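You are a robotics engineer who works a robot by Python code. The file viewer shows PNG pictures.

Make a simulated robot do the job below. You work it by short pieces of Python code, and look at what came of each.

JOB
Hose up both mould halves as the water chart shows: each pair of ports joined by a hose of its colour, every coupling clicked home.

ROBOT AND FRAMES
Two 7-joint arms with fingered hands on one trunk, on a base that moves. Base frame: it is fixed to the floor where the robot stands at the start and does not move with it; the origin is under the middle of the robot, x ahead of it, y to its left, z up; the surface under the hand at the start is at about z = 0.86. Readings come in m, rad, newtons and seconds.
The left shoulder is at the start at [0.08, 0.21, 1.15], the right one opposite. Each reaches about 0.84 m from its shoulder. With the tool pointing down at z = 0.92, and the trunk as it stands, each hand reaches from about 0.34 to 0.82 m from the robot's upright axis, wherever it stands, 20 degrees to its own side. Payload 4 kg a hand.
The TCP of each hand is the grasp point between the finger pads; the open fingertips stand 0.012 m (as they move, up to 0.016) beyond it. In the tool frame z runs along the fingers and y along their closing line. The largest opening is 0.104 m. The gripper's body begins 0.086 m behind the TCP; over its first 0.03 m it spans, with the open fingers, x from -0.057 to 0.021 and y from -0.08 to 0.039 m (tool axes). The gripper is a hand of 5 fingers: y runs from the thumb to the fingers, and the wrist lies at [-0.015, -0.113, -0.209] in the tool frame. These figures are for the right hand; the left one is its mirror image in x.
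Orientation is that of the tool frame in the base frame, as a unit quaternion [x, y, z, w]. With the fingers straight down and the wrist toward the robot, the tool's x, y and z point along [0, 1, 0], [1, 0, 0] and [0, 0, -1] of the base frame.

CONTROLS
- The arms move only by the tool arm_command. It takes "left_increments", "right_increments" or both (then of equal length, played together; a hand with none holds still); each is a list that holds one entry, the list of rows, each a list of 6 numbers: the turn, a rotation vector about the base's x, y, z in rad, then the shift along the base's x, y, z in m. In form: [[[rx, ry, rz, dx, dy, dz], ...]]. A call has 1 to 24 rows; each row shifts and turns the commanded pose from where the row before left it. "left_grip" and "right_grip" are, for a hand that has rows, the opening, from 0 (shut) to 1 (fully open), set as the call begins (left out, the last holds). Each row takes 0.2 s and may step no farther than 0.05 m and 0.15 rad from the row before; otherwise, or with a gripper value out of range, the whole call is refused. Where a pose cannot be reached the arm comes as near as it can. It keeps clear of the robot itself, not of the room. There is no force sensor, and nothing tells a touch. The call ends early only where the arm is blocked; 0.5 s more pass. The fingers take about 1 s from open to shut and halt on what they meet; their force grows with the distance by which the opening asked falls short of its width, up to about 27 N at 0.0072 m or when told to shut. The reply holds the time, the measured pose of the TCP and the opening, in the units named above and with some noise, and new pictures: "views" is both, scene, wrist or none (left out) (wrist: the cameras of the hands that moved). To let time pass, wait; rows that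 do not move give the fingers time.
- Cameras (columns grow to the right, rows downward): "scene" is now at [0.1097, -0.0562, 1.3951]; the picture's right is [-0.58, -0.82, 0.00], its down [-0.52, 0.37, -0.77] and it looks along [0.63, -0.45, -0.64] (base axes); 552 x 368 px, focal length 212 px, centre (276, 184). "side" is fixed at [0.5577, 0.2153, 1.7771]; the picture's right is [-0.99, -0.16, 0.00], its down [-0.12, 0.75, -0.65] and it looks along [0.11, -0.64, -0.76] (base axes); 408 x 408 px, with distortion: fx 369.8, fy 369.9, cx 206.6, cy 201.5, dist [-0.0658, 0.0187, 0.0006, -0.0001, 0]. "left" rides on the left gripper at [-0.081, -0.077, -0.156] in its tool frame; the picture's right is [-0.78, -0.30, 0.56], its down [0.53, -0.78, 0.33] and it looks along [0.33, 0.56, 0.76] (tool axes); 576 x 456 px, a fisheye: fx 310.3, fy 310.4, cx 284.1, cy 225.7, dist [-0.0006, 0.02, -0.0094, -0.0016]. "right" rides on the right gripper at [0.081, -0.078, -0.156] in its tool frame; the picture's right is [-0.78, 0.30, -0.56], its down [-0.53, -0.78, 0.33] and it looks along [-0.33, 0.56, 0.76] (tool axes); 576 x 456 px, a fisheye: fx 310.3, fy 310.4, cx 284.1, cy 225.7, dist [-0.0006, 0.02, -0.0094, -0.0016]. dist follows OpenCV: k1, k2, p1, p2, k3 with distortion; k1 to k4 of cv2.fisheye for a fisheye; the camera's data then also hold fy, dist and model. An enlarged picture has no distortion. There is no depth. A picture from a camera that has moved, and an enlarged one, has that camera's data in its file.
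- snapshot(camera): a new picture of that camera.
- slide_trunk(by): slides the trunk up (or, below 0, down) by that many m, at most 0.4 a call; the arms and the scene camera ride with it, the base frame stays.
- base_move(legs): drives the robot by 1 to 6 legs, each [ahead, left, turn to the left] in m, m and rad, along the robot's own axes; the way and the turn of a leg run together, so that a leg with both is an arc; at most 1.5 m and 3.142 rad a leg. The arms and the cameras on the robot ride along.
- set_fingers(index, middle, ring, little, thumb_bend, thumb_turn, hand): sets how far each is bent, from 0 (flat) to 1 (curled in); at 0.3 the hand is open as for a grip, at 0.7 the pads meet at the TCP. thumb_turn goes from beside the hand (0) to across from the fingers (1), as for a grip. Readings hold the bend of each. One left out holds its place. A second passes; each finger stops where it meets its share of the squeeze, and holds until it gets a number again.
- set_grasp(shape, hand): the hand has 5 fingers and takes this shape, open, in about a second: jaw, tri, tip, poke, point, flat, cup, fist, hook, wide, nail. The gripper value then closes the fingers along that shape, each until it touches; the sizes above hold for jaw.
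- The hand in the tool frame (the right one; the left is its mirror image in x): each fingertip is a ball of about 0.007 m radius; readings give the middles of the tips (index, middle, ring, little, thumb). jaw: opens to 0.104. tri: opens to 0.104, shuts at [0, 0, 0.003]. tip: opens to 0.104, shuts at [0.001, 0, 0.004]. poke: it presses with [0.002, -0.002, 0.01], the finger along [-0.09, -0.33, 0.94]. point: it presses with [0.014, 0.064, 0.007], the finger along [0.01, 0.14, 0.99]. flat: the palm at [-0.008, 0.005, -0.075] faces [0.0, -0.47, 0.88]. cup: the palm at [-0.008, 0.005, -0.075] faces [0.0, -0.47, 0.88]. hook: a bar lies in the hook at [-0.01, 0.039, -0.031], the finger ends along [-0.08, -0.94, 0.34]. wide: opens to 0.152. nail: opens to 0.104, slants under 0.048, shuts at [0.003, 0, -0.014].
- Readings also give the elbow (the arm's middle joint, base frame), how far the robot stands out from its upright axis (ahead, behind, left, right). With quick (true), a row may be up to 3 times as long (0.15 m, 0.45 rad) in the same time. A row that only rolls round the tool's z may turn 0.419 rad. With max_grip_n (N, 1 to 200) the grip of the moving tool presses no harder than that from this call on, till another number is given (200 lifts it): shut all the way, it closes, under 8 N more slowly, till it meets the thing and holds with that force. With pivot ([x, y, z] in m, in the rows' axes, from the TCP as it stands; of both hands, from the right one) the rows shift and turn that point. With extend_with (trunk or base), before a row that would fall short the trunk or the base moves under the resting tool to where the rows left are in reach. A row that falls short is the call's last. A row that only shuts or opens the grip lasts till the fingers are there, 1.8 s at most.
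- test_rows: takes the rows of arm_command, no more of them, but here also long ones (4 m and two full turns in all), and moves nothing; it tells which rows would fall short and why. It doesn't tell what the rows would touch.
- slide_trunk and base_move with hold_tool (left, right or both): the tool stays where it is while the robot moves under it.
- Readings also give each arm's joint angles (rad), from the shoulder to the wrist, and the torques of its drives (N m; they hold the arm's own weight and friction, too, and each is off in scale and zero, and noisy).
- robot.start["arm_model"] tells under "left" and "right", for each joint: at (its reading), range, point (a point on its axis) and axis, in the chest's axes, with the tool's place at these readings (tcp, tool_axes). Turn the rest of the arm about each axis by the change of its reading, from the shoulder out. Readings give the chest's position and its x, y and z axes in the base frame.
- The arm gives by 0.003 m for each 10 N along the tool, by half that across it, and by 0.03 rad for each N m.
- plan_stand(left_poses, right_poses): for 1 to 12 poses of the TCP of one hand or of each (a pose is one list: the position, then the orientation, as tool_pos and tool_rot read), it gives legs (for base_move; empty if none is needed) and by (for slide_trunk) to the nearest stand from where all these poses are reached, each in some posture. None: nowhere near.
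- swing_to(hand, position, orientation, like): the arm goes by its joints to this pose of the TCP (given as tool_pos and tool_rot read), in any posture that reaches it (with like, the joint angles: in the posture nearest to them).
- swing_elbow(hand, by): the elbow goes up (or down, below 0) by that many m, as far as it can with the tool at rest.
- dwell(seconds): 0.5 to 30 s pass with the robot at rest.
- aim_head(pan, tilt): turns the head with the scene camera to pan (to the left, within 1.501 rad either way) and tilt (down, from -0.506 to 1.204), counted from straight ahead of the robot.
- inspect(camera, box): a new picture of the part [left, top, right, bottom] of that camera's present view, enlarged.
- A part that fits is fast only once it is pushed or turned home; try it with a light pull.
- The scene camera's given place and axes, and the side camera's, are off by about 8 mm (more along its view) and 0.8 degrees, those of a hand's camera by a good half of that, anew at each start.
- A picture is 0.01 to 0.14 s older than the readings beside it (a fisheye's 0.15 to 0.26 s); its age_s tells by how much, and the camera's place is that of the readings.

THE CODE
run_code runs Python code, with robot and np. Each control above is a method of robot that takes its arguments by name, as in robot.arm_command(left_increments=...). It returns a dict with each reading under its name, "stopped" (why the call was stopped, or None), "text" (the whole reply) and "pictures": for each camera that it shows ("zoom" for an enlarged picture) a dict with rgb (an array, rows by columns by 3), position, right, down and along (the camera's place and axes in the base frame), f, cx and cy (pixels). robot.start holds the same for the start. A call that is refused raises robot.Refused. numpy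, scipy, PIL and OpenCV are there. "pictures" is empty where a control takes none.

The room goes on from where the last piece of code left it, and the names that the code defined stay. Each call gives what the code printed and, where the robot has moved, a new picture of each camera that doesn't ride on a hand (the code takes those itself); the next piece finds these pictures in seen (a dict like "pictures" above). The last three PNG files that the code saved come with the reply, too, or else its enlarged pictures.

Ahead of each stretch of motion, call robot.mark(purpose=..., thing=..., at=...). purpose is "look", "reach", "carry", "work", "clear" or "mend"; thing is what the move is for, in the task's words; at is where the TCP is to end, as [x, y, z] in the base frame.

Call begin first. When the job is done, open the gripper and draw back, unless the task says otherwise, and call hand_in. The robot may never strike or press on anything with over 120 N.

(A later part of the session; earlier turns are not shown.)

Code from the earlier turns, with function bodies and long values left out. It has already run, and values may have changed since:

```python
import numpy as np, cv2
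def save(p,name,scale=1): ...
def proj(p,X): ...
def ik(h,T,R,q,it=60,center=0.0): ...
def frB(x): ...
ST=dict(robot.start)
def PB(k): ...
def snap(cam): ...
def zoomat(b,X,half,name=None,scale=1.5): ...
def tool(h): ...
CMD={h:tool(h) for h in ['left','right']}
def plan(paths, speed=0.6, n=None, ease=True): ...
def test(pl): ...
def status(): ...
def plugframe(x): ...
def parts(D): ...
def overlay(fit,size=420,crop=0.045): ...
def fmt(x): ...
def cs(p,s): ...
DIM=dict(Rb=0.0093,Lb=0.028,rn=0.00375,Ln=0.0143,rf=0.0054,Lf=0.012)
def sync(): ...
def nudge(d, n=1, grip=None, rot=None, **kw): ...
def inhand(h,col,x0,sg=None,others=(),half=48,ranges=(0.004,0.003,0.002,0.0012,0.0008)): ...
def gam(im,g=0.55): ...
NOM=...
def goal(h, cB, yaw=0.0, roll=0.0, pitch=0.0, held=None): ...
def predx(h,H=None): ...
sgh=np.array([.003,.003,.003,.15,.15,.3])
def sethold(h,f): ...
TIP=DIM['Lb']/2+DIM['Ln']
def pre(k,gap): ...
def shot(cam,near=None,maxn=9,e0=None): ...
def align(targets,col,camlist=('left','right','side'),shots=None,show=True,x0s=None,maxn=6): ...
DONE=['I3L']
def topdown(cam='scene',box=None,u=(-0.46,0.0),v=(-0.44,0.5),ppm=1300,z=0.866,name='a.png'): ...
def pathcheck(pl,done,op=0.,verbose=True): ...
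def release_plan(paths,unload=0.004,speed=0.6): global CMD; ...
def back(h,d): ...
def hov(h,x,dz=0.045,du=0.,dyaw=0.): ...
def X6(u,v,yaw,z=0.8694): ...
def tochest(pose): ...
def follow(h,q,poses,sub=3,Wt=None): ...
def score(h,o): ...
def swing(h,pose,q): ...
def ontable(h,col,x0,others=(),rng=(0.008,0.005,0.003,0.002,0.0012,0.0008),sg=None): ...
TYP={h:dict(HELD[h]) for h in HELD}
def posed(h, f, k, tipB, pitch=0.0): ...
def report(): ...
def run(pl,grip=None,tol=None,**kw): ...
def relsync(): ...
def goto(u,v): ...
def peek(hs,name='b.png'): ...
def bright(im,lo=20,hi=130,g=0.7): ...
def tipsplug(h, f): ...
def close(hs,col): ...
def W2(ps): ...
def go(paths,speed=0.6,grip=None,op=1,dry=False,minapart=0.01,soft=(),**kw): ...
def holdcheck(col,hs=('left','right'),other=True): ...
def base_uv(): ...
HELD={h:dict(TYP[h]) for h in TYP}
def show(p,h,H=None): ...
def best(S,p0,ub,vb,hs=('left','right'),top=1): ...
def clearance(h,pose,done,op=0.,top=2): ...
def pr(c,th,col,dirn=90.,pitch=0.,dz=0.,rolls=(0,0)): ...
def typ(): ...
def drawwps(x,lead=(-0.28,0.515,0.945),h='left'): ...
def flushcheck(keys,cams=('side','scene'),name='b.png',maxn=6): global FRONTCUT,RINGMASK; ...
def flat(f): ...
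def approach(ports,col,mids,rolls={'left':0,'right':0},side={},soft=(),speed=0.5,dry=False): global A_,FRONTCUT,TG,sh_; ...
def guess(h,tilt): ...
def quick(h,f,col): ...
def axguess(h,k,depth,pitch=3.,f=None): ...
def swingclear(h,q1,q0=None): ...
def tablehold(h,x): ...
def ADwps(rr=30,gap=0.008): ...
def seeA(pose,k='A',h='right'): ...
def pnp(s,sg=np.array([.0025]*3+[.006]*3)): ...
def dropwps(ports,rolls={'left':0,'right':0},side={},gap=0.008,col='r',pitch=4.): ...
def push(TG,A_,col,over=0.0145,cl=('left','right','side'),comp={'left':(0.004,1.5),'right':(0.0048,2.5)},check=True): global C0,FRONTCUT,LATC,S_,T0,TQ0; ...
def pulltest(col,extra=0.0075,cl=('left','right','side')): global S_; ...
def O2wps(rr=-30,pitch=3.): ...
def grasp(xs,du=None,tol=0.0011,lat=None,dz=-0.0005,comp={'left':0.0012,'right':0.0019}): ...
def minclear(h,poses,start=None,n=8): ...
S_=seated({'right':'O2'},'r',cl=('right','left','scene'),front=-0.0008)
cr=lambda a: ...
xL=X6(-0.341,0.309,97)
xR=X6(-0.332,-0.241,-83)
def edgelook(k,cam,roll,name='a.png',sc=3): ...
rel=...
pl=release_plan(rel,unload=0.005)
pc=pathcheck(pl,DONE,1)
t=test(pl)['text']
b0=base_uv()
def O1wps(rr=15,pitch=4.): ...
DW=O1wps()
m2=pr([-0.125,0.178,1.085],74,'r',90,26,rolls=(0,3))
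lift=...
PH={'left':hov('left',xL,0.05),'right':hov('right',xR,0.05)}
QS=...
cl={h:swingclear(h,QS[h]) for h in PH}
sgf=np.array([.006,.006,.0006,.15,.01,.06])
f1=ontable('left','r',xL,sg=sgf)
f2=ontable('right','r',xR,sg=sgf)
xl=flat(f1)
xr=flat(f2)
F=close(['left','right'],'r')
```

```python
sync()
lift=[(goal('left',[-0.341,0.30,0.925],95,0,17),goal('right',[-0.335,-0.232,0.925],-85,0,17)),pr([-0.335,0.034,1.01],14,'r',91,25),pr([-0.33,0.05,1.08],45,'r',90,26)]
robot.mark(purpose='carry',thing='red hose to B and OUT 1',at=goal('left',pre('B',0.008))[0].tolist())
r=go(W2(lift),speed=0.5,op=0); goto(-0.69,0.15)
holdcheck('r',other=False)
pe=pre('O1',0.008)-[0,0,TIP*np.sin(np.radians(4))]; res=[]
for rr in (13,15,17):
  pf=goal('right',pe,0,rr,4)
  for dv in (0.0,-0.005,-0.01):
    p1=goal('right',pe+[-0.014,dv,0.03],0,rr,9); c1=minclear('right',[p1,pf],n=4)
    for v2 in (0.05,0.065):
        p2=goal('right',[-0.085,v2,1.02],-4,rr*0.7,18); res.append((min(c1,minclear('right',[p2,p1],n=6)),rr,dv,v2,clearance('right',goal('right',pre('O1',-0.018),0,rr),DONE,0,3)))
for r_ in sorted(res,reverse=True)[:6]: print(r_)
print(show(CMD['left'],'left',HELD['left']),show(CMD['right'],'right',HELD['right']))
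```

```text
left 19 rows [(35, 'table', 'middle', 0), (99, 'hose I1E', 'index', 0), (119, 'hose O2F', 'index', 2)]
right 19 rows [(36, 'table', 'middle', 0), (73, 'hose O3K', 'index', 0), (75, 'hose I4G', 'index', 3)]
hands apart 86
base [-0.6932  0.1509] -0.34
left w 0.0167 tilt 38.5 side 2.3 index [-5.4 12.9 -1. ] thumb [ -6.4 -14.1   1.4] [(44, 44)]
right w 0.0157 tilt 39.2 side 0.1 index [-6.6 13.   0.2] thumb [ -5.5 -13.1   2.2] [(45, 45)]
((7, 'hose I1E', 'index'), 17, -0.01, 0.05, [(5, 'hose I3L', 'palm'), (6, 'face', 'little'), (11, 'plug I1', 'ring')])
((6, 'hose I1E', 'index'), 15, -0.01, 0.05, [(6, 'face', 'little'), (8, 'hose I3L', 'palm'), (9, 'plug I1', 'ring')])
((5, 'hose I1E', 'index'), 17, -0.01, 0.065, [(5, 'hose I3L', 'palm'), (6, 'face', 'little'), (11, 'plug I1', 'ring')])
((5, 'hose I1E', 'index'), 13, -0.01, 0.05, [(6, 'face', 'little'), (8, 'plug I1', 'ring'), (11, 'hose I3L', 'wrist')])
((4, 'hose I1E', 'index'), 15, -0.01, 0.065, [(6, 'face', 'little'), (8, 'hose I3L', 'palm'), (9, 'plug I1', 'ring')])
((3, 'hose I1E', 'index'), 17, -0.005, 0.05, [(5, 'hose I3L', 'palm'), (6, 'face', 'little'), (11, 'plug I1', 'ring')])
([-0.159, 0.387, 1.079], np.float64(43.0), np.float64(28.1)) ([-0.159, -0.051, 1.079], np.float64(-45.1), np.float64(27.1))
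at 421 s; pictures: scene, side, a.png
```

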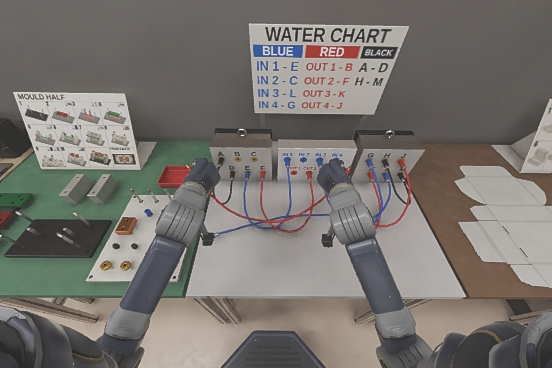

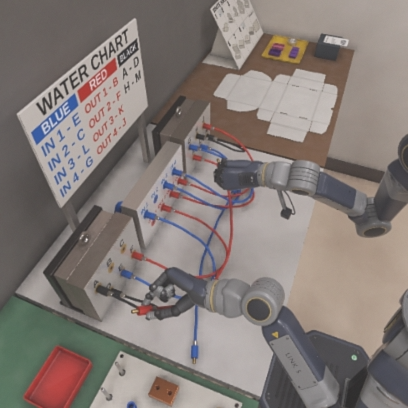

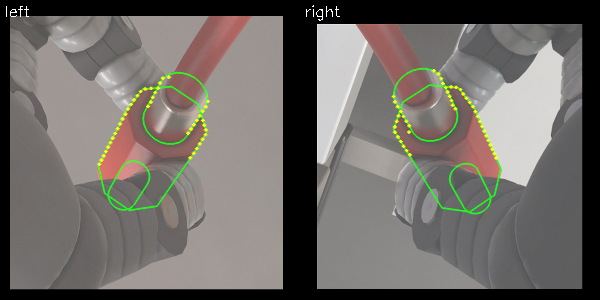

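```python
DW=dropwps({'left':'B'},rolls={'left':-3},pitch=6.)
DW['right']=[goal('right',[-0.085,0.045,1.02],-4,10,18),goal('right',pe+[-0.014,-0.014,0.03],0,15,9),goal('right',pe,0,15,4)]
m2=pr([-0.125,0.172,1.085],74,'r',90,27,rolls=(0,3))
W={'left':[m2[0]]+DW['left'],'right':[m2[1]]+DW['right']}
pl=go(W,speed=0.5,op=0,dry=True)
for h in pl: assert score(h,follow(h,ST[h+'_joint angles'],pl[h][1]))['j6']>0.2
r=go(W,speed=0.5,op=0); status()
TG={'left':'B','right':'O1'}; FRONTCUT=-0.001; A_,sh_=align(TG,'r',maxn=4)
for h in TG: tipsplug(h,A_[h])
for c_ in sh_: print(c_,sh_[c_]['info'],(sh_[c_]['e']*1000).round(1))
```

```text
left 19 rows [(27, 'hose AD', 'thumb', 18), (31, 'plug A', 'thumb', 18), (33, 'face', 'index', 18)]
right 19 rows [(10, 'hose I1E', 'index', 16), (12, 'hose I3L', 'wrist', 18), (15, 'hose O2F', 'thumb', 18)]
hands apart 155
every row is in reach
left fingertips at the last pose, as now bent (base frame): [[0.817, -0.222, 0.979], [0.782, -0.203, 1.03], [0.789, -0.204, 1.047], [0.794, -0.204, 1.059], [0.822, -0.196, 0.983]
left {'s': np.float64(0.26455352935746024), 'mg': np.float64(0.46), 'j6': np.float64(0.57), 'elz': np.float64(1.0), 'inn': np.float64(0.31), 'err': np.float64(0.0), 'qend': array([ 0.76,  1.1 , -1.47,  1.32,  1.36, -0.65, -1.41])}
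right {'s': np.float64(0.15716710443118795), 'mg': np.float64(0.48), 'j6': np.float64(0.71), 'elz': np.float64(0.99), 'inn': np.float64(0.26), 'err': np.float64(0.0), 'qend': array([ 0.54,  0.72, -1.01,  1.03,  1.63, -0.72, -2.01])}
left 19 rows [(27, 'hose AD', 'thumb', 18), (31, 'plug A', 'thumb', 18), (33, 'face', 'index', 18)]
right 19 rows [(10, 'hose I1E', 'index', 16), (12, 'hose I3L', 'wrist', 18), (15, 'hose O2F', 'thumb', 18)]
hands apart 155
left tcp [-0.045   0.2859  0.9832] err mm [-1.2 -0.1 -0.5] rot err deg [ 0.14 -0.09 -0.17] w 0.0167 elbow [-0.43  0.55  1.14] q [ 0.77  1.1  -1.48  1.34  1.36 -0.64 -1.4 ]
right tcp [-0.0427  0.0729  0.916 ] err mm [ 1.2 -0.3 -0.1] rot err deg [ 0.02 -0.14  0.12] w 0.014 elbow [-0.46 -0.18  1.05] q [ 0.55  0.72 -1.03  1.05  1.62 -0.71 -2.  ]
left B tip mm [-6.4 -0.4  1.6] front [-20.5  -0.4  -1.1] yaw -0.1 pitch 10.9 [(44, 44), (76, 80), (62, 66)] sh [ 0.  -0.2  0.   0.1 -0.2  0. ] in tool [6.  0.4 8.6] [0.831 0.034 0.555]
right O1 tip mm [-7.1  3.8  2.4] front [-21.3   3.3   0.6] yaw 2.1 pitch 7.1 [(48, 48), (70, 71), (61, 64)] sh [ 0.  -0.  -0.   0.1 -0.1  0.1] in tool [-4.5  2.4  9.3] [-0.799  0.048  0.599]
left w 0.0167 tilt 33.7 side 2.0 index [-8.2 12.   0.2] thumb [ -8.8 -15.    2.6] [(44, 44), (76, 80), (62, 66)]
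right w 0.014 tilt 36.8 side 2.8 index [-8.5 12.4  2.1] thumb [ -8.  -14.3   3. ] [(48, 48), (70, 71), (61, 64)]
left [('O1', 57, np.float64(0.008)), ('A', 46, np.float64(0.009)), ('E', 44, np.float64(0.009)), ('D', 47, np.float64(0.009))] [ 0.1  0.6  0.3 -1.1  0.  -0. ]
right [('B', 58, np.float64(0.004)), ('O2', 45, np.float64(0.009)), ('I2', 32, np.float64(0.004)), ('F', 48, np.float64(0.006))] [ 0.3 -2.3 -0.9  0.7  0.9 -0.1]
side [('B', 57, np.float64(0.003)), ('O1', 39, np.float64(-0.002)), ('C', 54, np.float64(0.001)), ('A', 46, np.float64(0.005))] [-0.   0.   0.   0.1  0.   0.3]
at 426 s; pictures: scene, side, a.png
```

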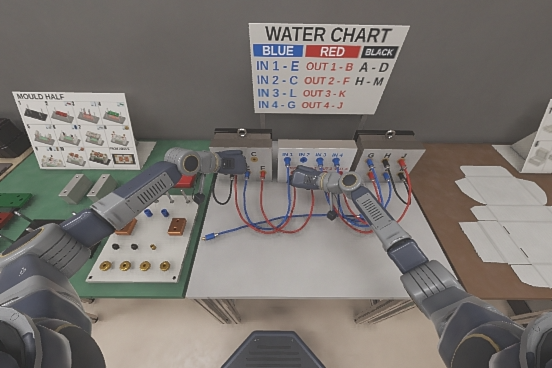

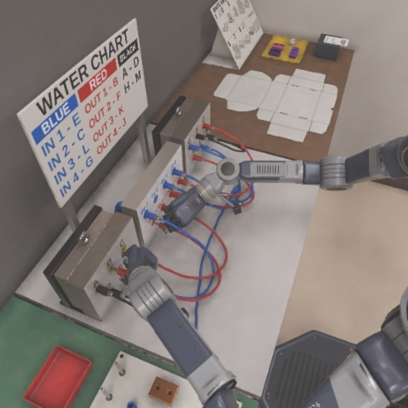

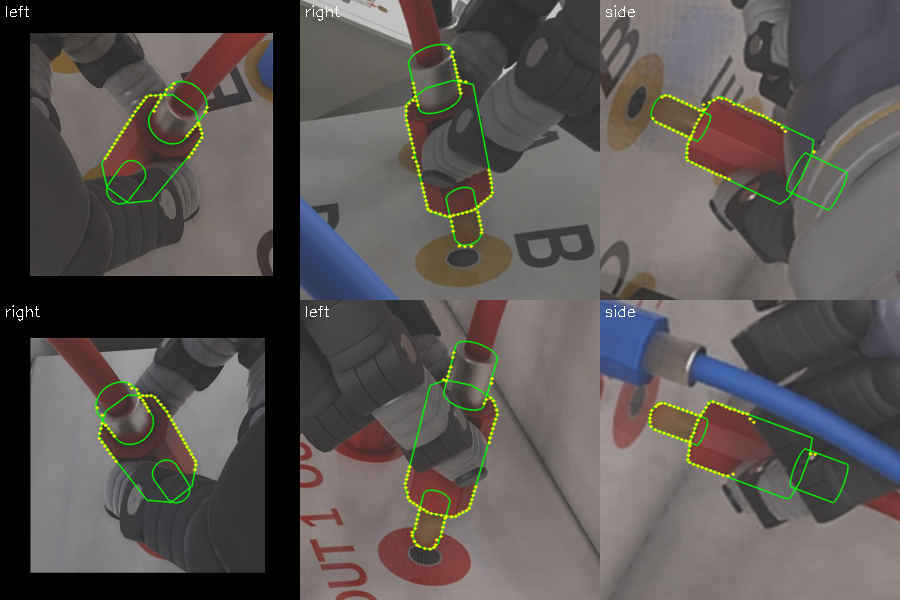

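```python
for h in TG: sethold(h,A_[h])
robot.mark(purpose='work',thing='red hose couplings into B and OUT 1',at=goal('left',pre('B',-0.0143))[0].tolist())
r=run(plan({h:[posed(h,A_[h],TG[h],[-0.0022,0,0],A_[h]['x'][4]-np.radians(1.0))] for h in TG},n=2,ease=False))
A_,sh_=align(TG,'r',maxn=4); save(np.vstack([overlay(A_[h],300,0.04) for h in TG]),'b.png')
for h in TG: assert np.linalg.norm(A_[h]['tip'][1:])<0.0018 and abs(A_[h]['x'][3])<0.06 and A_[h]['x'][4]<np.radians(14) and A_[h]['tip'][0]<-0.0005
push(TG,A_,'r',comp={'left':(0.004,1.5),'right':(0.0045,1.8)})
for h in TG: print(clearance(h,tool(h),DONE,0,3))
```

```text
left B tip mm [-2.3  0.5 -0. ] front [-16.4   0.5  -2.6] yaw 0.1 pitch 10.3 [(46, 46), (79, 79), (63, 65)] sh [-0.  -0.1  0.   0.2 -0.1  0.1] in tool [5.9 0.3 8.4] [0.835 0.031 0.549]
right O1 tip mm [-2.6  0.3 -0.1] front [-16.8  -0.1  -1.8] yaw 1.4 pitch 6.6 [(45, 47), (60, 60), (60, 62)] sh [ 0.1 -0.1 -0.   0.2  0.   0.1] in tool [-4.8  2.5  9.3] [-0.798  0.076  0.598]
left moved [10.  -2.1  5.9] force [5.4 0.2 1.5] 0.0162
right moved [ 9.8 -0.3  4.7] force [5.9 1.7 1.6] 0.0139
left moved [19.1 -0.5  8.7] force [16.7  3.1  4.2] 0.0162
right moved [18.7 -0.1  6.7] force [20.1  0.2  0.1] 0.0141
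left B front mm [-0.3  0.   0.1] sd 0.21 yaw 0.1 pitch 0.5 [(42, 42), (47, 51), (7, 8)] in tool [ 1.8 -0.1  7.6] [0.742 0.006 0.67 ]
right O1 front mm [-0.1  0.1 -0.1] sd 0.23 yaw -0.2 pitch 0.6 [(35, 35), (27, 28), (4, 8)] in tool [-1.6  2.2  9.2] [-0.747 -0.014  0.664]
left w 0.0162 tilt 42.1 side 0.4 index [-5.5 10.7  2.4] thumb [ -7.6 -13.2   1. ] [(42, 42), (47, 51), (7, 8)]
right w 0.0141 tilt 41.6 side -0.8 index [-6.8 12.4  2.4] thumb [ -7.6 -14.6   3.4] [(35, 35), (27, 28), (4, 8)]
[(10, 'face', 'thumb'), (24, 'plug A', 'thumb'), (28, 'hose AD', 'thumb')]
[(6, 'hose I3L', 'palm'), (9, 'face', 'thumb'), (11, 'plug I1', 'ring')]
at 430 s; pictures: scene, side, b.png, a.png
```

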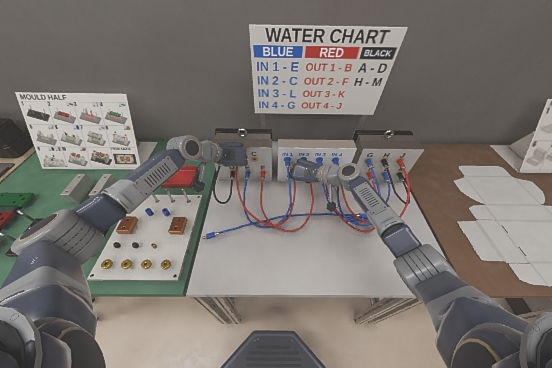

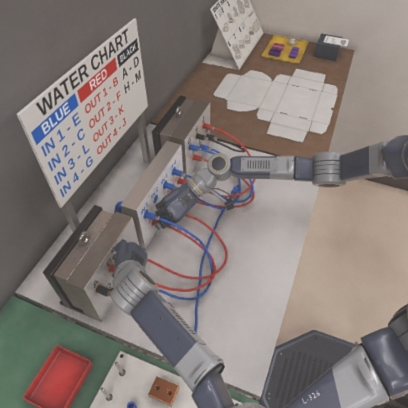

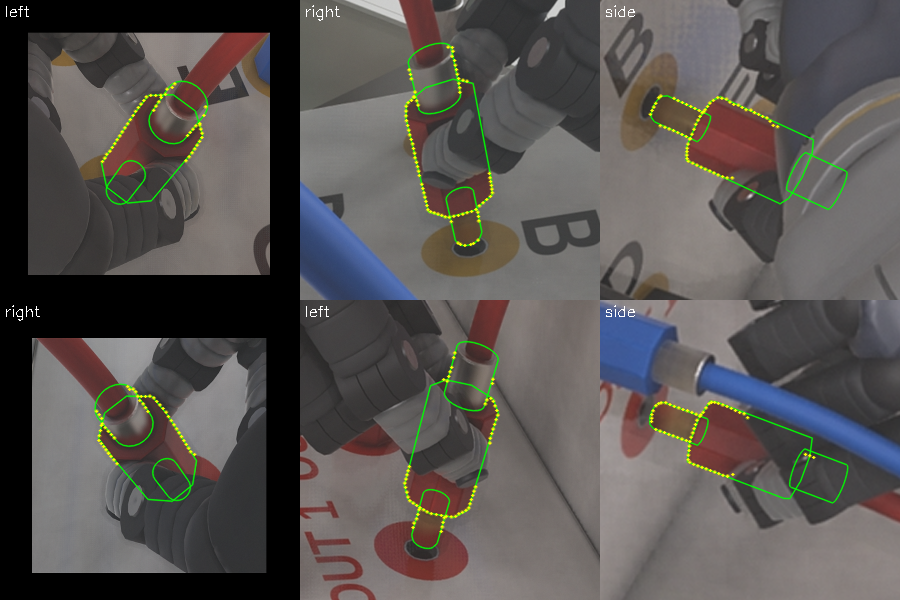

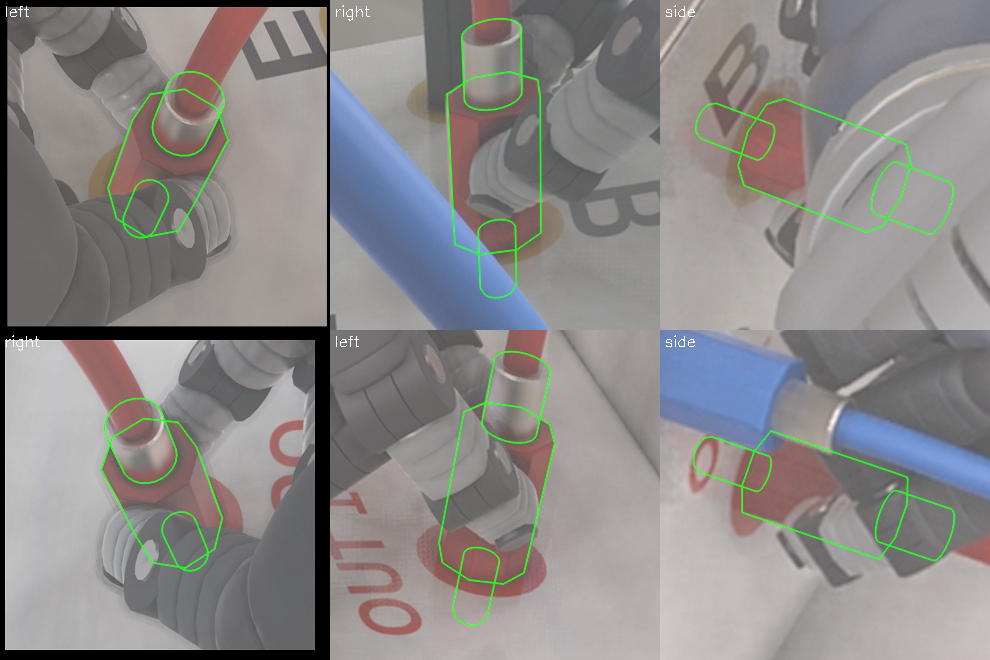

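```python
pulltest('r',extra=0.008)
D2=DONE+['O1B']
xL=X6(-0.251,0.363,108); print(clearance('left',hov('left',xL,0),D2,1,3))
for x_ in (X6(-0.215,-0.04,-70),X6(-0.2,-0.04,-75),X6(-0.215,-0.02,-70),X6(-0.235,-0.03,-70)): print(x_[:2],clearance('right',hov('right',x_,0),D2,1,3))
for h,k in (('left','C'),('right','I2')):
    for rl in (-10,0,10): print(k,rl,[clearance(h,p,D2,0,3) for p in [goal(h,pre(k,0.008)-[0,0,0.01],0,rl,20,held=TYP[h]),goal(h,pre(k,-0.0183),0,rl,held=TYP[h])]])
```

```text
{'left': array([-19.8,  -3.2,  -0.2]), 'right': array([-20.6,   3.5,   0.9])}
left moved [17.3 -0.2  7.5] force [-6.9  2.6  1.6] 0.0151
right moved [16.4 -2.   3.9] force [-6.3 -2.2  1.8] 0.0128
left B front mm [-0.6  0.  -0.1] sd 0.22 yaw -0.0 pitch 1.3 [(44, 45), (50, 52), (12, 12)] in tool [3.4 0.7 8.6] [0.742 0.017 0.67 ]
right O1 front mm [-0.3 -0.1 -0.3] sd 0.24 yaw 1.5 pitch 1.7 [(32, 33), (24, 24), (14, 17)] in tool [-4.4  2.7 10.2] [-0.747  0.029  0.664]
[(33, 'table', 'middle'), (37, 'hose O1B', 'palm'), (40, 'hose AD', 'middle')]
[-0.215 -0.04 ] [(12, 'hose O2F', 'index'), (29, 'hose I3L', 'little'), (29, 'hose I4G', 'little')]
[-0.2  -0.04] [(4, 'hose O2F', 'index'), (17, 'hose I3L', 'little'), (24, 'hose I4G', 'little')]
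[-0.215 -0.02 ] [(-4, 'hose O2F', 'index'), (33, 'table', 'middle'), (43, 'hose I3L', 'little')]
[-0.235 -0.03 ] [(15, 'hose O2F', 'index'), (33, 'table', 'middle'), (45, 'hose I4G', 'little')]
C -10 [[(25, 'hose O1B', 'thumb'), (32, 'plug B', 'thumb'), (35, 'face', 'thumb')], [(6, 'face', 'little'), (26, 'plug B', 'thumb'), (33, 'hose O1B', 'thumb')]]
C 0 [[(17, 'hose O1B', 'thumb'), (29, 'plug B', 'thumb'), (34, 'face', 'thumb')], [(7, 'face', 'thumb'), (22, 'plug B', 'thumb'), (27, 'hose O1B', 'thumb')]]
C 10 [[(8, 'hose O1B', 'thumb'), (27, 'plug B', 'thumb'), (33, 'face', 'thumb')], [(7, 'face', 'thumb'), (18, 'plug B', 'thumb'), (21, 'hose O1B', 'thumb')]]
I2 -10 [[(15, 'hose I1E', 'index'), (26, 'hose I3L', 'thumb'), (31, 'plug I1', 'middle')], [(6, 'face', 'little'), (22, 'plug I1', 'index'), (24, 'hose I1E', 'index')]]
I2 0 [[(19, 'hose I3L', 'thumb'), (20, 'hose I1E', 'index'), (29, 'plug I3', 'thumb')], [(7, 'face', 'thumb'), (22, 'plug I3', 'thumb'), (26, 'plug I1', 'index')]]
I2 10 [[(10, 'hose I3L', 'thumb'), (25, 'hose I1E', 'index'), (27, 'plug I3', 'thumb')], [(7, 'face', 'thumb'), (18, 'plug I3', 'thumb'), (21, 'hose I3L', 'thumb')]]
at 431 s; pictures: scene, side, a.png
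```

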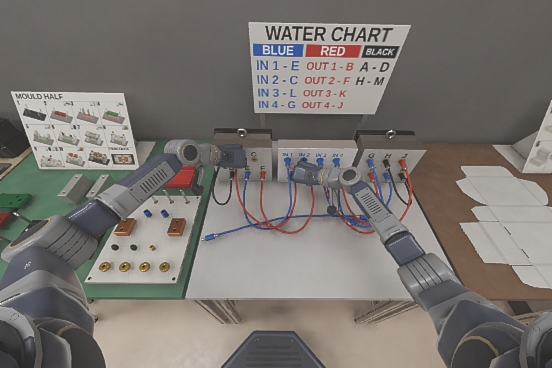

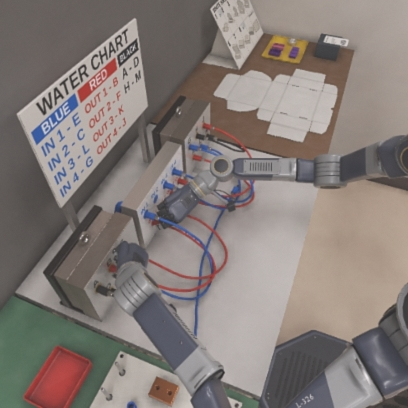

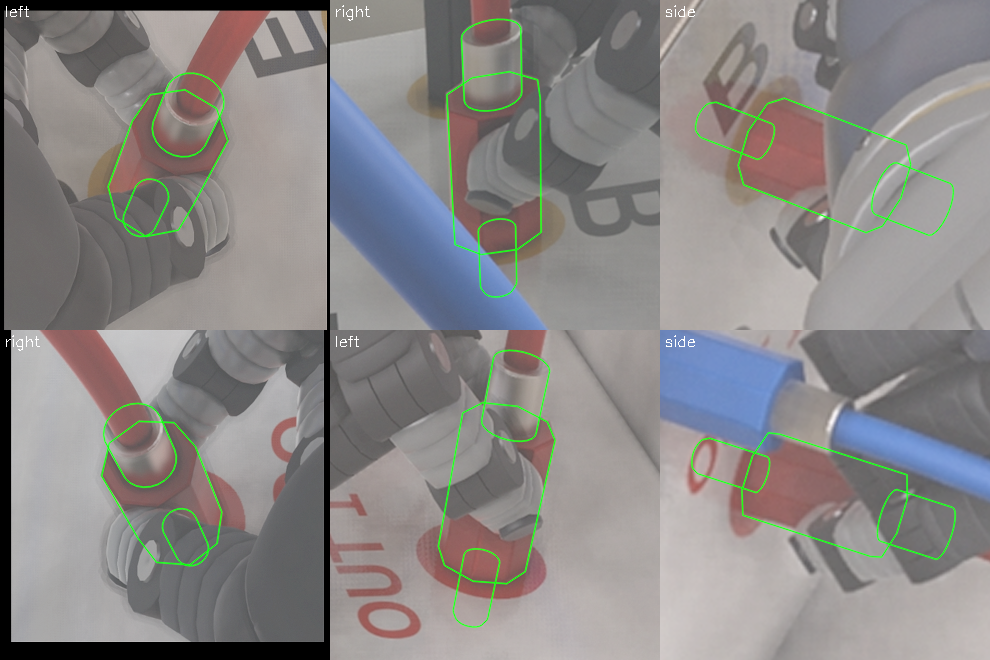

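```python
DONE.append('O1B'); relsync(); typ()
rel={'left':[back('left',[-0.012,0.0,0.025]),goal('left',[-0.07,0.295,1.05],8),goal('left',[-0.12,0.35,1.07],45)],
     'right':[back('right',[-0.016,-0.014,0.03]),goal('right',[-0.075,0.045,1.03],-4,8),goal('right',[-0.11,-0.06,1.08],-40)]}
pl=release_plan(rel,unload=0.005); pc=pathcheck(pl,DONE,1); t=test(pl)['text']; assert 'every row is in reach' in t
pull=[goal('left',[-0.275,0.362,0.88],110,0,6),goal('left',[-0.36,0.375,0.90],114,0,14),goal('left',[-0.395,0.455,0.94],110,0,25)]
xt=X6(-0.22,-0.05,-70)
lift=[(goal('left',[-0.39,0.452,0.965],106,0,26),goal('right',[-0.243,-0.052,0.925],-70,0,16)),pr([-0.325,0.195,1.01],14,'b',102,25),pr([-0.31,0.15,1.085],45,'b',92,27)]
DW=dropwps({'left':'C','right':'I2'},pitch=14); m2=pr([-0.125,0.136,1.09],76,'b',90,28)
for ub,vb in [(-0.87,0.14),(-0.90,0.14),(-0.87,0.09)]:
    S=[{'left':[hov('left',xL,0)]},{'left':pull,'right':[hov('right',xt,0)]},W2(lift),('base',-0.69,0.136),{'left':[m2[0]]+DW['left'],'right':[m2[1]]+DW['right']}]
    best(S,{'left':hov('left',xL,0.05),'right':hov('right',xt,0.06)},ub,vb)
assert min(pc[h][0][0] for h in pc)>-1
robot.mark(purpose='clear',thing='red hose OUT 1 - B',at=rel['left'][-1][0].tolist())
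r=run(pl,grip={'left':0.31,'right':0.31})
```

```text
left 16 rows [(7, 'plug B', 'index', 0), (10, 'face', 'index', 0), (16, 'plug A', 'thumb', 0), (19, 'hose O1B', 'thumb', 0)]
right 16 rows [(2, 'plug O1', 'index', 0), (5, 'hose I3L', 'palm', 0), (6, 'plug O2', 'thumb', 0), (8, 'hose O2F', 'thumb', 0)]
hands apart 161
-0.87 0.14 left ((0.17), (1.07), [((0.46), (1.45), (1.07)), ((0.17), (1.51), (1.01)), ((0.23), (1.17), (0.99)), ((0.48), (0.58), (1.01))], ([ 0.02,  0.84, -0.73,  0.9 , -0.39, -1.57,  0.6 ]), ([ 0.72,  0.91, -1.33,  1.37,  1.25, -0.64, -1.57]))
-0.87 0.14 right ((0.33), (1.05), [((0.86), (1.03), (1.04)), ((0.55), (1.08), (1.02)), ((0.52), (0.43), (1.03))], ([ 0.29,  0.72, -0.95,  1.24, -0.2 , -1.18,  0.12]), ([ 0.72,  1.04, -1.51,  1.36,  1.36, -0.5 , -1.5 ]))
-0.9 0.14 left ((0.2), (1.09), [((0.48), (1.33), (1.08)), ((0.26), (1.4), (1.01)), ((0.3), (1.12), (0.99)), ((0.53), (0.78), (1.0))], ([-0.08,  0.92, -0.56,  0.7 , -0.48, -1.46,  0.58]), ([ 0.61,  0.72, -1.  ,  1.37,  1.09, -0.83, -1.69]))
-0.9 0.14 right ((0.33), (1.07), [((0.9), (0.97), (1.06)), ((0.66), (1.02), (1.04)), ((0.54), (0.43), (1.04))], ([ 0.22,  0.8 , -0.91,  1.09, -0.17, -1.11,  0.12]), ([ 0.72,  1.04, -1.51,  1.36,  1.36, -0.5 , -1.5 ]))
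-0.87 0.09 left ((0.12), (1.06), [((0.54), (1.38), (1.05)), ((0.31), (1.43), (0.99)), ((0.44), (1.07), (0.98)), ((0.47), (0.82), (0.99))], ([ 0.1 ,  0.77, -0.61,  0.97, -0.5 , -1.49,  0.48]), ([ 0.57,  0.68, -0.91,  1.37,  1.05, -0.87, -1.72]))
-0.87 0.09 right ((0.32), (1.06), [((0.81), (1.09), (1.05)), ((0.59), (1.14), (1.03)), ((0.52), (0.42), (1.03))], ([ 0.13,  0.76, -0.92,  1.16, -0.23, -1.23,  0.21]), ([ 0.73,  1.06, -1.52,  1.36,  1.37, -0.49, -1.49]))
at 435 s; pictures: scene, side
```

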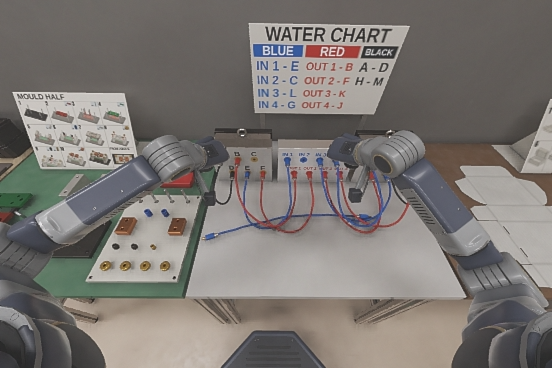

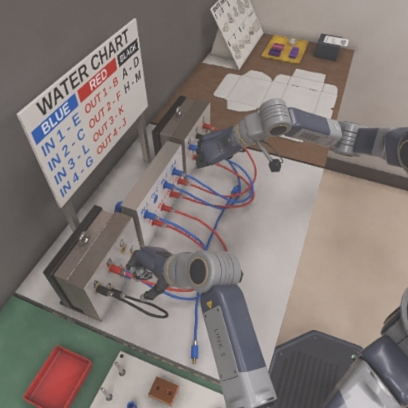

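```python
robot.mark(purpose='reach',thing='blue hose for IN 2 - C',at=hov('left',xL,0.0)[0].tolist())
goto(-0.895,0.125); b0=base_uv(); _=flushcheck(['B','O1'],name='c.png')
ph=hov('left',xL,0.05,du=-0.006)
S=[{'left':[hov('left',xL,0)]},{'left':pull,'right':[hov('right',xt,0)]},W2(lift),('base',-0.69,0.136),{'left':[m2[0]]+DW['left'],'right':[m2[1]]+DW['right']}]
o=best(S,{'left':ph,'right':hov('right',xt,0.06)},*b0,hs=('left',)); ql=o['left'][3]; assert swingclear('left',ql)>10
swing('left',ph,ql)
f1=ontable('left','b',xL,sg=np.array([.006,.006,.0004,.15,.01,.08]),others=['side']); save(overlay(f1),'b.png'); xl=flat(f1)
assert np.linalg.norm(xl[:2]-xL[:2])<0.01 and f1['inl'][0][0]>60 and np.abs(f1['sh']).max()<0.003 and abs(f1['x'][5])<0.1
grasp({'left':xl}); nudge({'left':[0,0,0]},n=4,grip={'left':0})
f=inhand('left','b',predx('left',NOM['left']),sgh,others=['side']); sethold('left',f); tipsplug('left',f); print(fmt(f['x'])); save(gam(overlay(f,400,0.035),0.7),'a.png')
```

```text
base [-0.892   0.1209] 0.06
B front mm [-0.2  0.2 -0.1] sd 0.27 yaw 0.1 pitch 0.8 [(69, 69), (51, 53)]
O1 front mm [-0.3 -0.2 -0.1] sd 0.27 yaw 1.1 pitch 0.4 [(52, 59), (41, 41)]
-0.891972868826775 0.12091075660246567 left ((0.19), (1.08), [((0.53), (1.33), (1.08)), ((0.28), (1.39), (1.01)), ((0.34), (1.1), (0.99)), ((0.54), (0.76), (1.0))], ([-0.04,  0.87, -0.57,  0.77, -0.48, -1.47,  0.56]), ([ 0.58,  0.74, -1.01,  1.34,  1.1 , -0.81, -1.69]))
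swing left (28, 'hose AD', 'index') apart (183, 'wrist', 'index') [[-0.33, 0.32, 1.08], [-0.26, 0.34, 1.1], [-0.22, 0.35, 1.09], [-0.21, 0.36, 1.05], [-0.22, 0.36, 0.99], [-0.26, 0.36, 0.92]]
left u -0.2524 v 0.3643 z 0.8697 yaw 110.3 pitch 0.4 roll 0.1 [(83, 86), (113, 114)] [-0.  -0.   0.3  0.4]
left pinch error mm [2.5 2.  0.5]
left w 0.0086 tilt 38.5 side -0.5 index [-3.1 12.1 -1.7] thumb [ -4.2 -12.2   0.8] [(41, 41), (88, 95)]
u -0.2498 v 0.3645 z 0.8697 yaw 110.6 pitch 1.6 roll 1.4
at 443 s; pictures: scene, side, c.png, b.png, a.png
```

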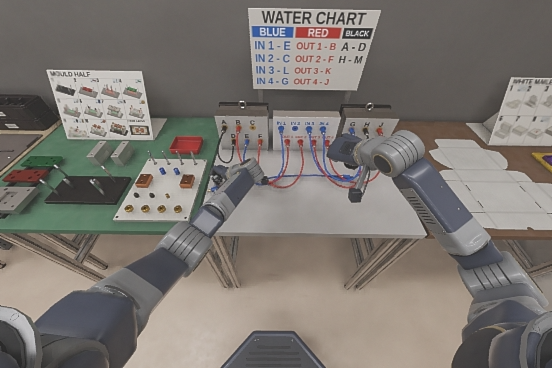

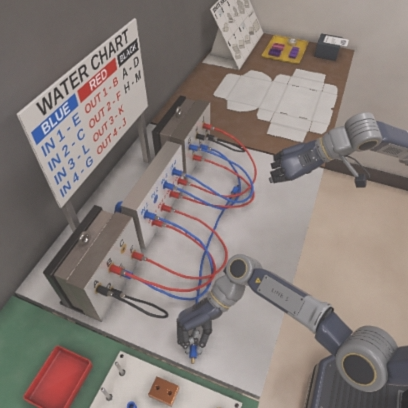

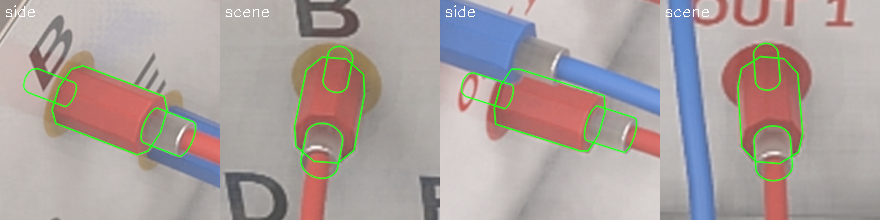

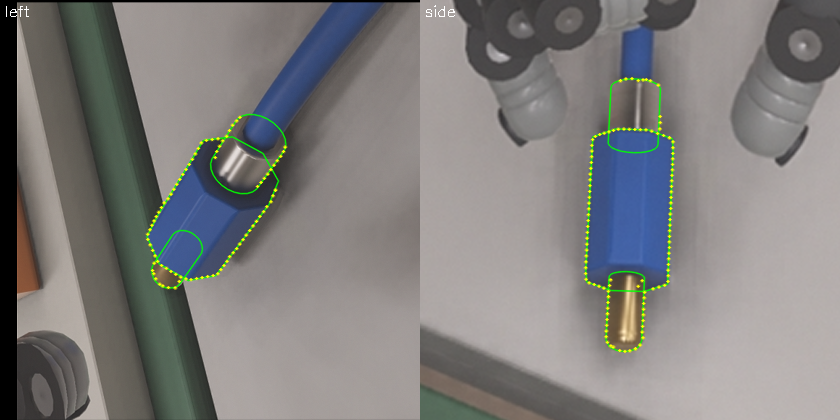

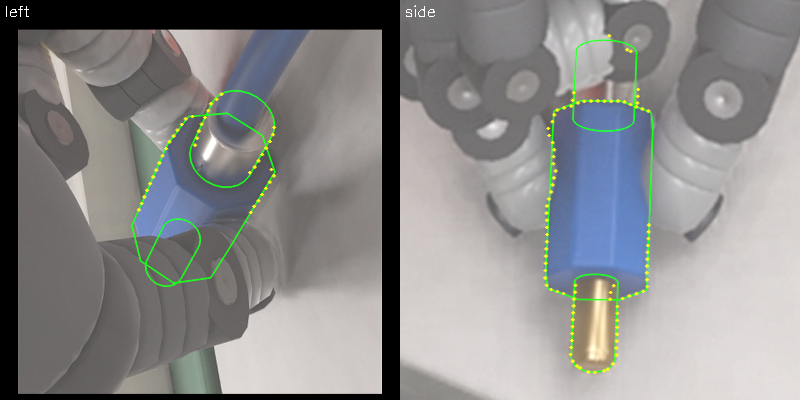

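```python
sync()
pull=[goal('left',[-0.275,0.358,0.88],112,0,6),goal('left',[-0.375,0.345,0.893],116,0,12),goal('left',[-0.40,0.39,0.925],113,0,21),goal('left',[-0.397,0.446,0.94],110,0,25)]
pl=go({'left':pull},speed=0.45,op=0,dry=True)
assert score('left',follow('left',ST['left_joint angles'],pl['left'][1]))['mg']>0.05
robot.mark(purpose='carry',thing='blue hose for IN 2 - C, drawn out from under the fitted hoses',at=pull[-1][0].tolist())
r=go({'left':pull},speed=0.45,op=0); status()
td=topdown('scene',name='b.png'); td=topdown('side',name='c.png'); holdcheck('b',hs=('left',),other=False)
```

```text
left 13 rows [(25, 'green low', 'index', 11), (35, 'table', 'middle', 0), (38, 'hose I1E', 'camera', 0)]
hands apart 160
every row is in reach
left fingertips at the last pose, as now bent (base frame): [[0.516, 0.024, 0.935], [0.507, -0.023, 0.968], [0.504, -0.024, 0.986], [0.503, -0.025, 0.999], [0.492, 0.019, 0.936]]
left {'s': np.float64(0.17221750448597045), 'mg': np.float64(0.17), 'j6': np.float64(1.37), 'elz': np.float64(1.01), 'inn': np.float64(0.2), 'err': np.float64(0.0), 'qend': array([ 0.25,  0.45, -0.77,  1.31, -0.9 , -1.71,  0.27])}
left 13 rows [(25, 'green low', 'index', 11), (35, 'table', 'middle', 0), (38, 'hose I1E', 'camera', 0)]
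hands apart 160
left tcp [-0.3953  0.4402  0.936 ] err mm [-0.9  0.5 -3.9] rot err deg [-0.13  0.22  0.22] w 0.0071 elbow [-0.71  0.37  1.01] q [ 0.25  0.44 -0.74  1.32 -0.92 -1.71  0.26]
right tcp [-0.3165 -0.0764  1.0855] err mm [ 0.1  0.2 -0. ] rot err deg [-0.02  0.01 -0.  ] w 0.0311 elbow [-0.66 -0.28  1.12] q [ 0.84  1.   -1.16  1.83  0.66 -1.26 -0.45]
left w 0.0071 tilt 44.9 side -4.6 index [-3.5  6.7  1.8] thumb [ -2.1 -16.9   2.8] [(43, 48)]
at 446 s; pictures: scene, side, b.png, c.png, a.png
```

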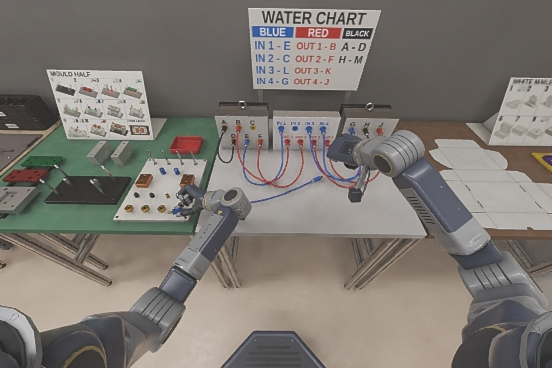

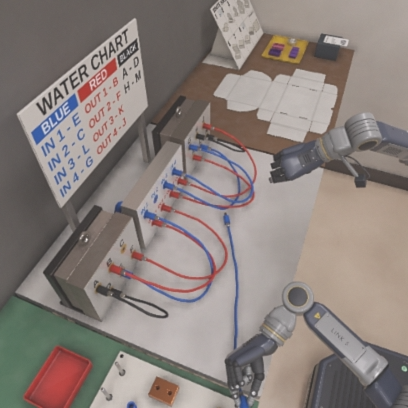

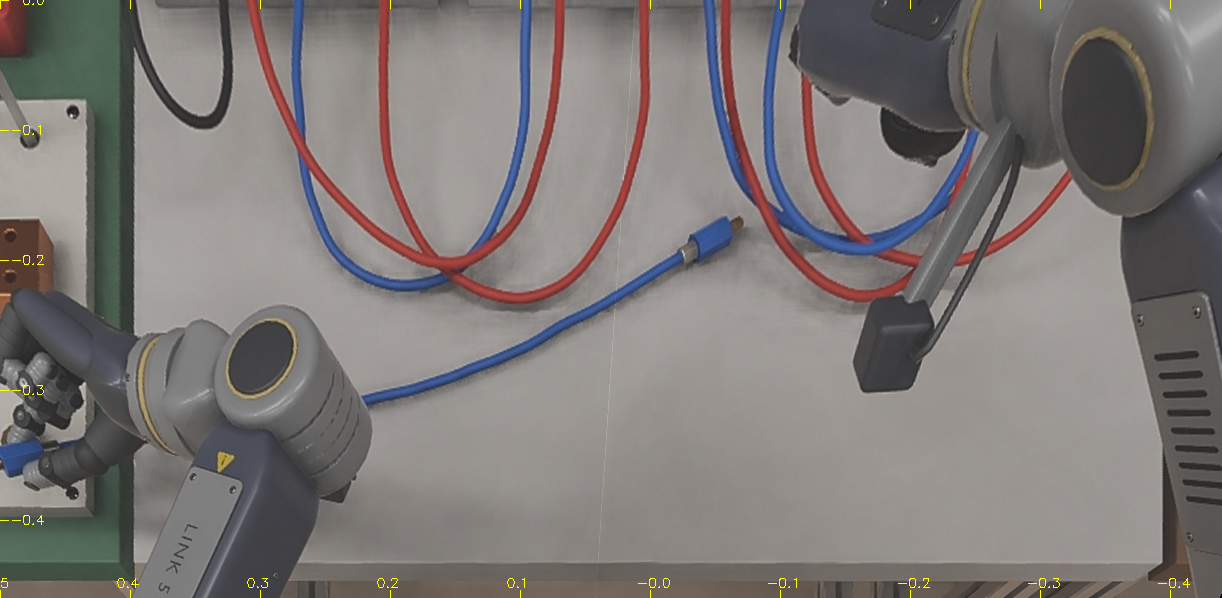

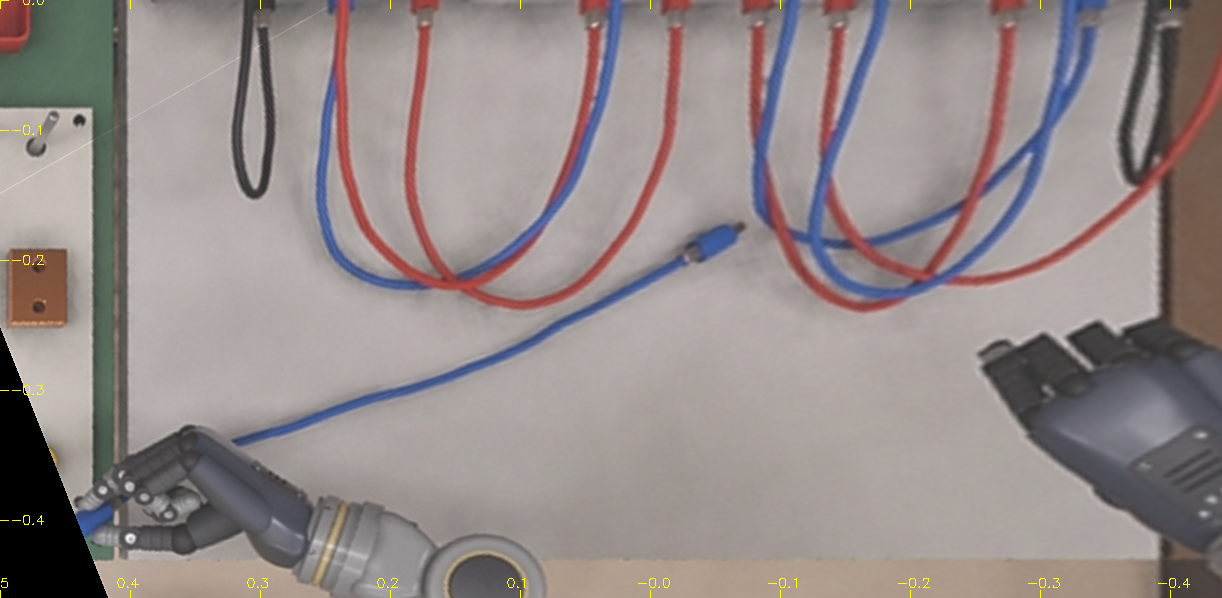

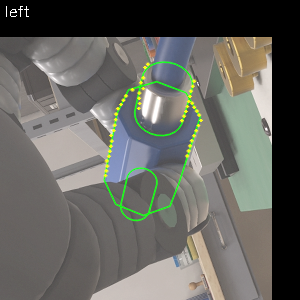

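```python
HELD['left']={k:v.copy() for k,v in TYP['left'].items()}
f=inhand('left','b',predx('left'),sgh,others=['scene']); tipsplug('left',f); print(fmt(f['x']),f['sh']*1000,f['ct']*1000); print(np.array(ST['left_fingertips']).round(4))
p=zoomat(snap('left'),frB(f['x'][:3]),48)
save(np.hstack([cv2.resize(bright(p['rgb'],15,150,0.8),(450,450)),gam(overlay(f,450,0.035),0.7)]),'a.png')
for x_ in (X6(-0.185,-0.048,-57),X6(-0.185,-0.048,-50),X6(-0.185,-0.048,-64),X6(-0.197,-0.03,-60),X6(-0.21,-0.01,-60)): print(x_[:2],round(np.degrees(x_[3])),clearance('right',hov('right',x_,0),DONE,1,4))
```

```text
left w 0.0071 tilt 43.3 side -8.1 index [-4.5  6.5  2. ] thumb [ -1.7 -17.    3. ] [(44, 49), (84, 87)]
u -0.3954 v 0.4473 z 0.9315 yaw 118.2 pitch 20.0 roll -6.6 [ 0.      0.0001  0.278  -0.7999] [-0.9864  2.3006  7.9531]
[[-0.0022  0.0094  0.0041]
 [ 0.0077 -0.002  -0.059 ]
 [ 0.0251 -0.0045 -0.0657]
 [ 0.037  -0.0048 -0.071 ]
 [-0.0019 -0.0143  0.003 ]]
[-0.185 -0.048] -57 [(8, 'hose I3L', 'little'), (9, 'hose O2F', 'index'), (15, 'hose O3K', 'thumb'), (16, 'hose I4G', 'little')]
[-0.185 -0.048] -50 [(10, 'hose I3L', 'little'), (12, 'hose O2F', 'index'), (12, 'hose O3K', 'thumb'), (16, 'hose I4G', 'little')]
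[-0.185 -0.048] -64 [(6, 'hose I3L', 'little'), (7, 'hose O2F', 'index'), (16, 'hose I4G', 'little'), (17, 'hose O3K', 'thumb')]
[-0.197 -0.03 ] -60 [(-2, 'hose O2F', 'index'), (28, 'hose I3L', 'little'), (32, 'hose O3K', 'thumb'), (33, 'table', 'middle')]
[-0.21 -0.01] -60 [(-9, 'hose O2F', 'index'), (33, 'table', 'middle'), (49, 'hose I1E', 'palm'), (52, 'hose I3L', 'little')]
at 446 s; pictures: a.png
```

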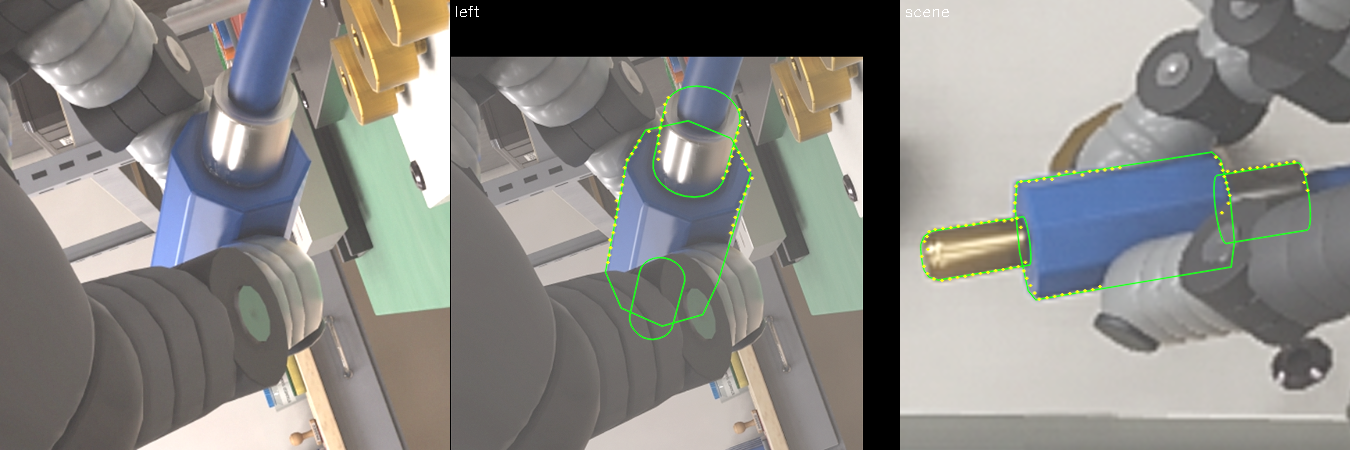

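```python
sethold('left',f)
xt=X6(-0.185,-0.048,-55); ph=hov('right',X6(-0.198,-0.036,-55),0.065); b0=base_uv()
print(clearance('right',ph,DONE,1,2),minclear('right',[ph,hov('right',X6(-0.189,-0.046,-55),0.028),hov('right',xt,0)]))
lift=[(goal('left',[-0.39,0.442,0.96],114,0,25),goal('right',[-0.208,-0.04,0.925],-60,0,16)),pr([-0.31,0.195,1.01],14,'b',106,25),pr([-0.31,0.15,1.085],45,'b',94,27)]
DW=dropwps({'left':'C','right':'I2'},pitch=14); m2=pr([-0.125,0.136,1.09],76,'b',90,28)
S=[{'right':[hov('right',xt,0)]},W2(lift),('base',-0.69,0.136),{'left':[m2[0]]+DW['left'],'right':[m2[1]]+DW['right']}]
o=best(S,{'left':CMD['left'],'right':ph},*b0,hs=('right',),top=2); qr=o['right'][3]
assert swingclear('right',qr)>10
robot.mark(purpose='reach',thing='other coupling of the blue hose',at=hov('right',xt,0.0)[0].tolist())
swing('right',ph,qr)
f2=ontable('right','b',X6(-0.185,-0.048,-57),sg=np.array([.006,.006,.0006,.15,.015,.15])); save(overlay(f2),'a.png'); peek(['right'])
```

```text
[(23, 'hose I4G', 'thumb'), (28, 'hose I3L', 'index')] (5, 'hose O3K', 'thumb')
-0.8918535296315071 0.12083487408489543 right ((0.36), (1.06), [((0.85), (0.72), (1.06)), ((0.67), (0.78), (1.02)), ((0.55), (0.67), (1.01))], ([ 0.22,  0.76, -0.82,  1.11, -0.04, -0.94, -0.19]), ([ 0.67,  0.81, -1.17,  1.34,  1.18, -0.73, -1.65]))
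-0.8918535296315071 0.12083487408489543 right ((0.19), (1.04), [((0.85), (0.71), (1.04)), ((0.67), (0.76), (1.0)), ((0.55), (0.9), (0.99))], ([ 0.08,  0.69, -0.51,  1.11, -0.15, -0.93, -0.34]), ([ 0.44,  0.61, -0.68,  1.34,  0.97, -0.95, -1.8 ]))
swing right (26, 'hose I4G', 'thumb') apart (114, 'wrist', 'camera') [[-0.32, -0.07, 1.09], [-0.28, -0.07, 1.08], [-0.24, -0.06, 1.05], [-0.22, -0.05, 1.02], [-0.21, -0.04, 0.98], [-0.2, -0.03, 0.93]]
right u -0.1884 v -0.0483 z 0.8693 yaw -59.9 pitch -0.1 roll -2.5 [(85, 88)] [-0.  0.]
at 448 s; pictures: scene, side, a.png, b.png
```

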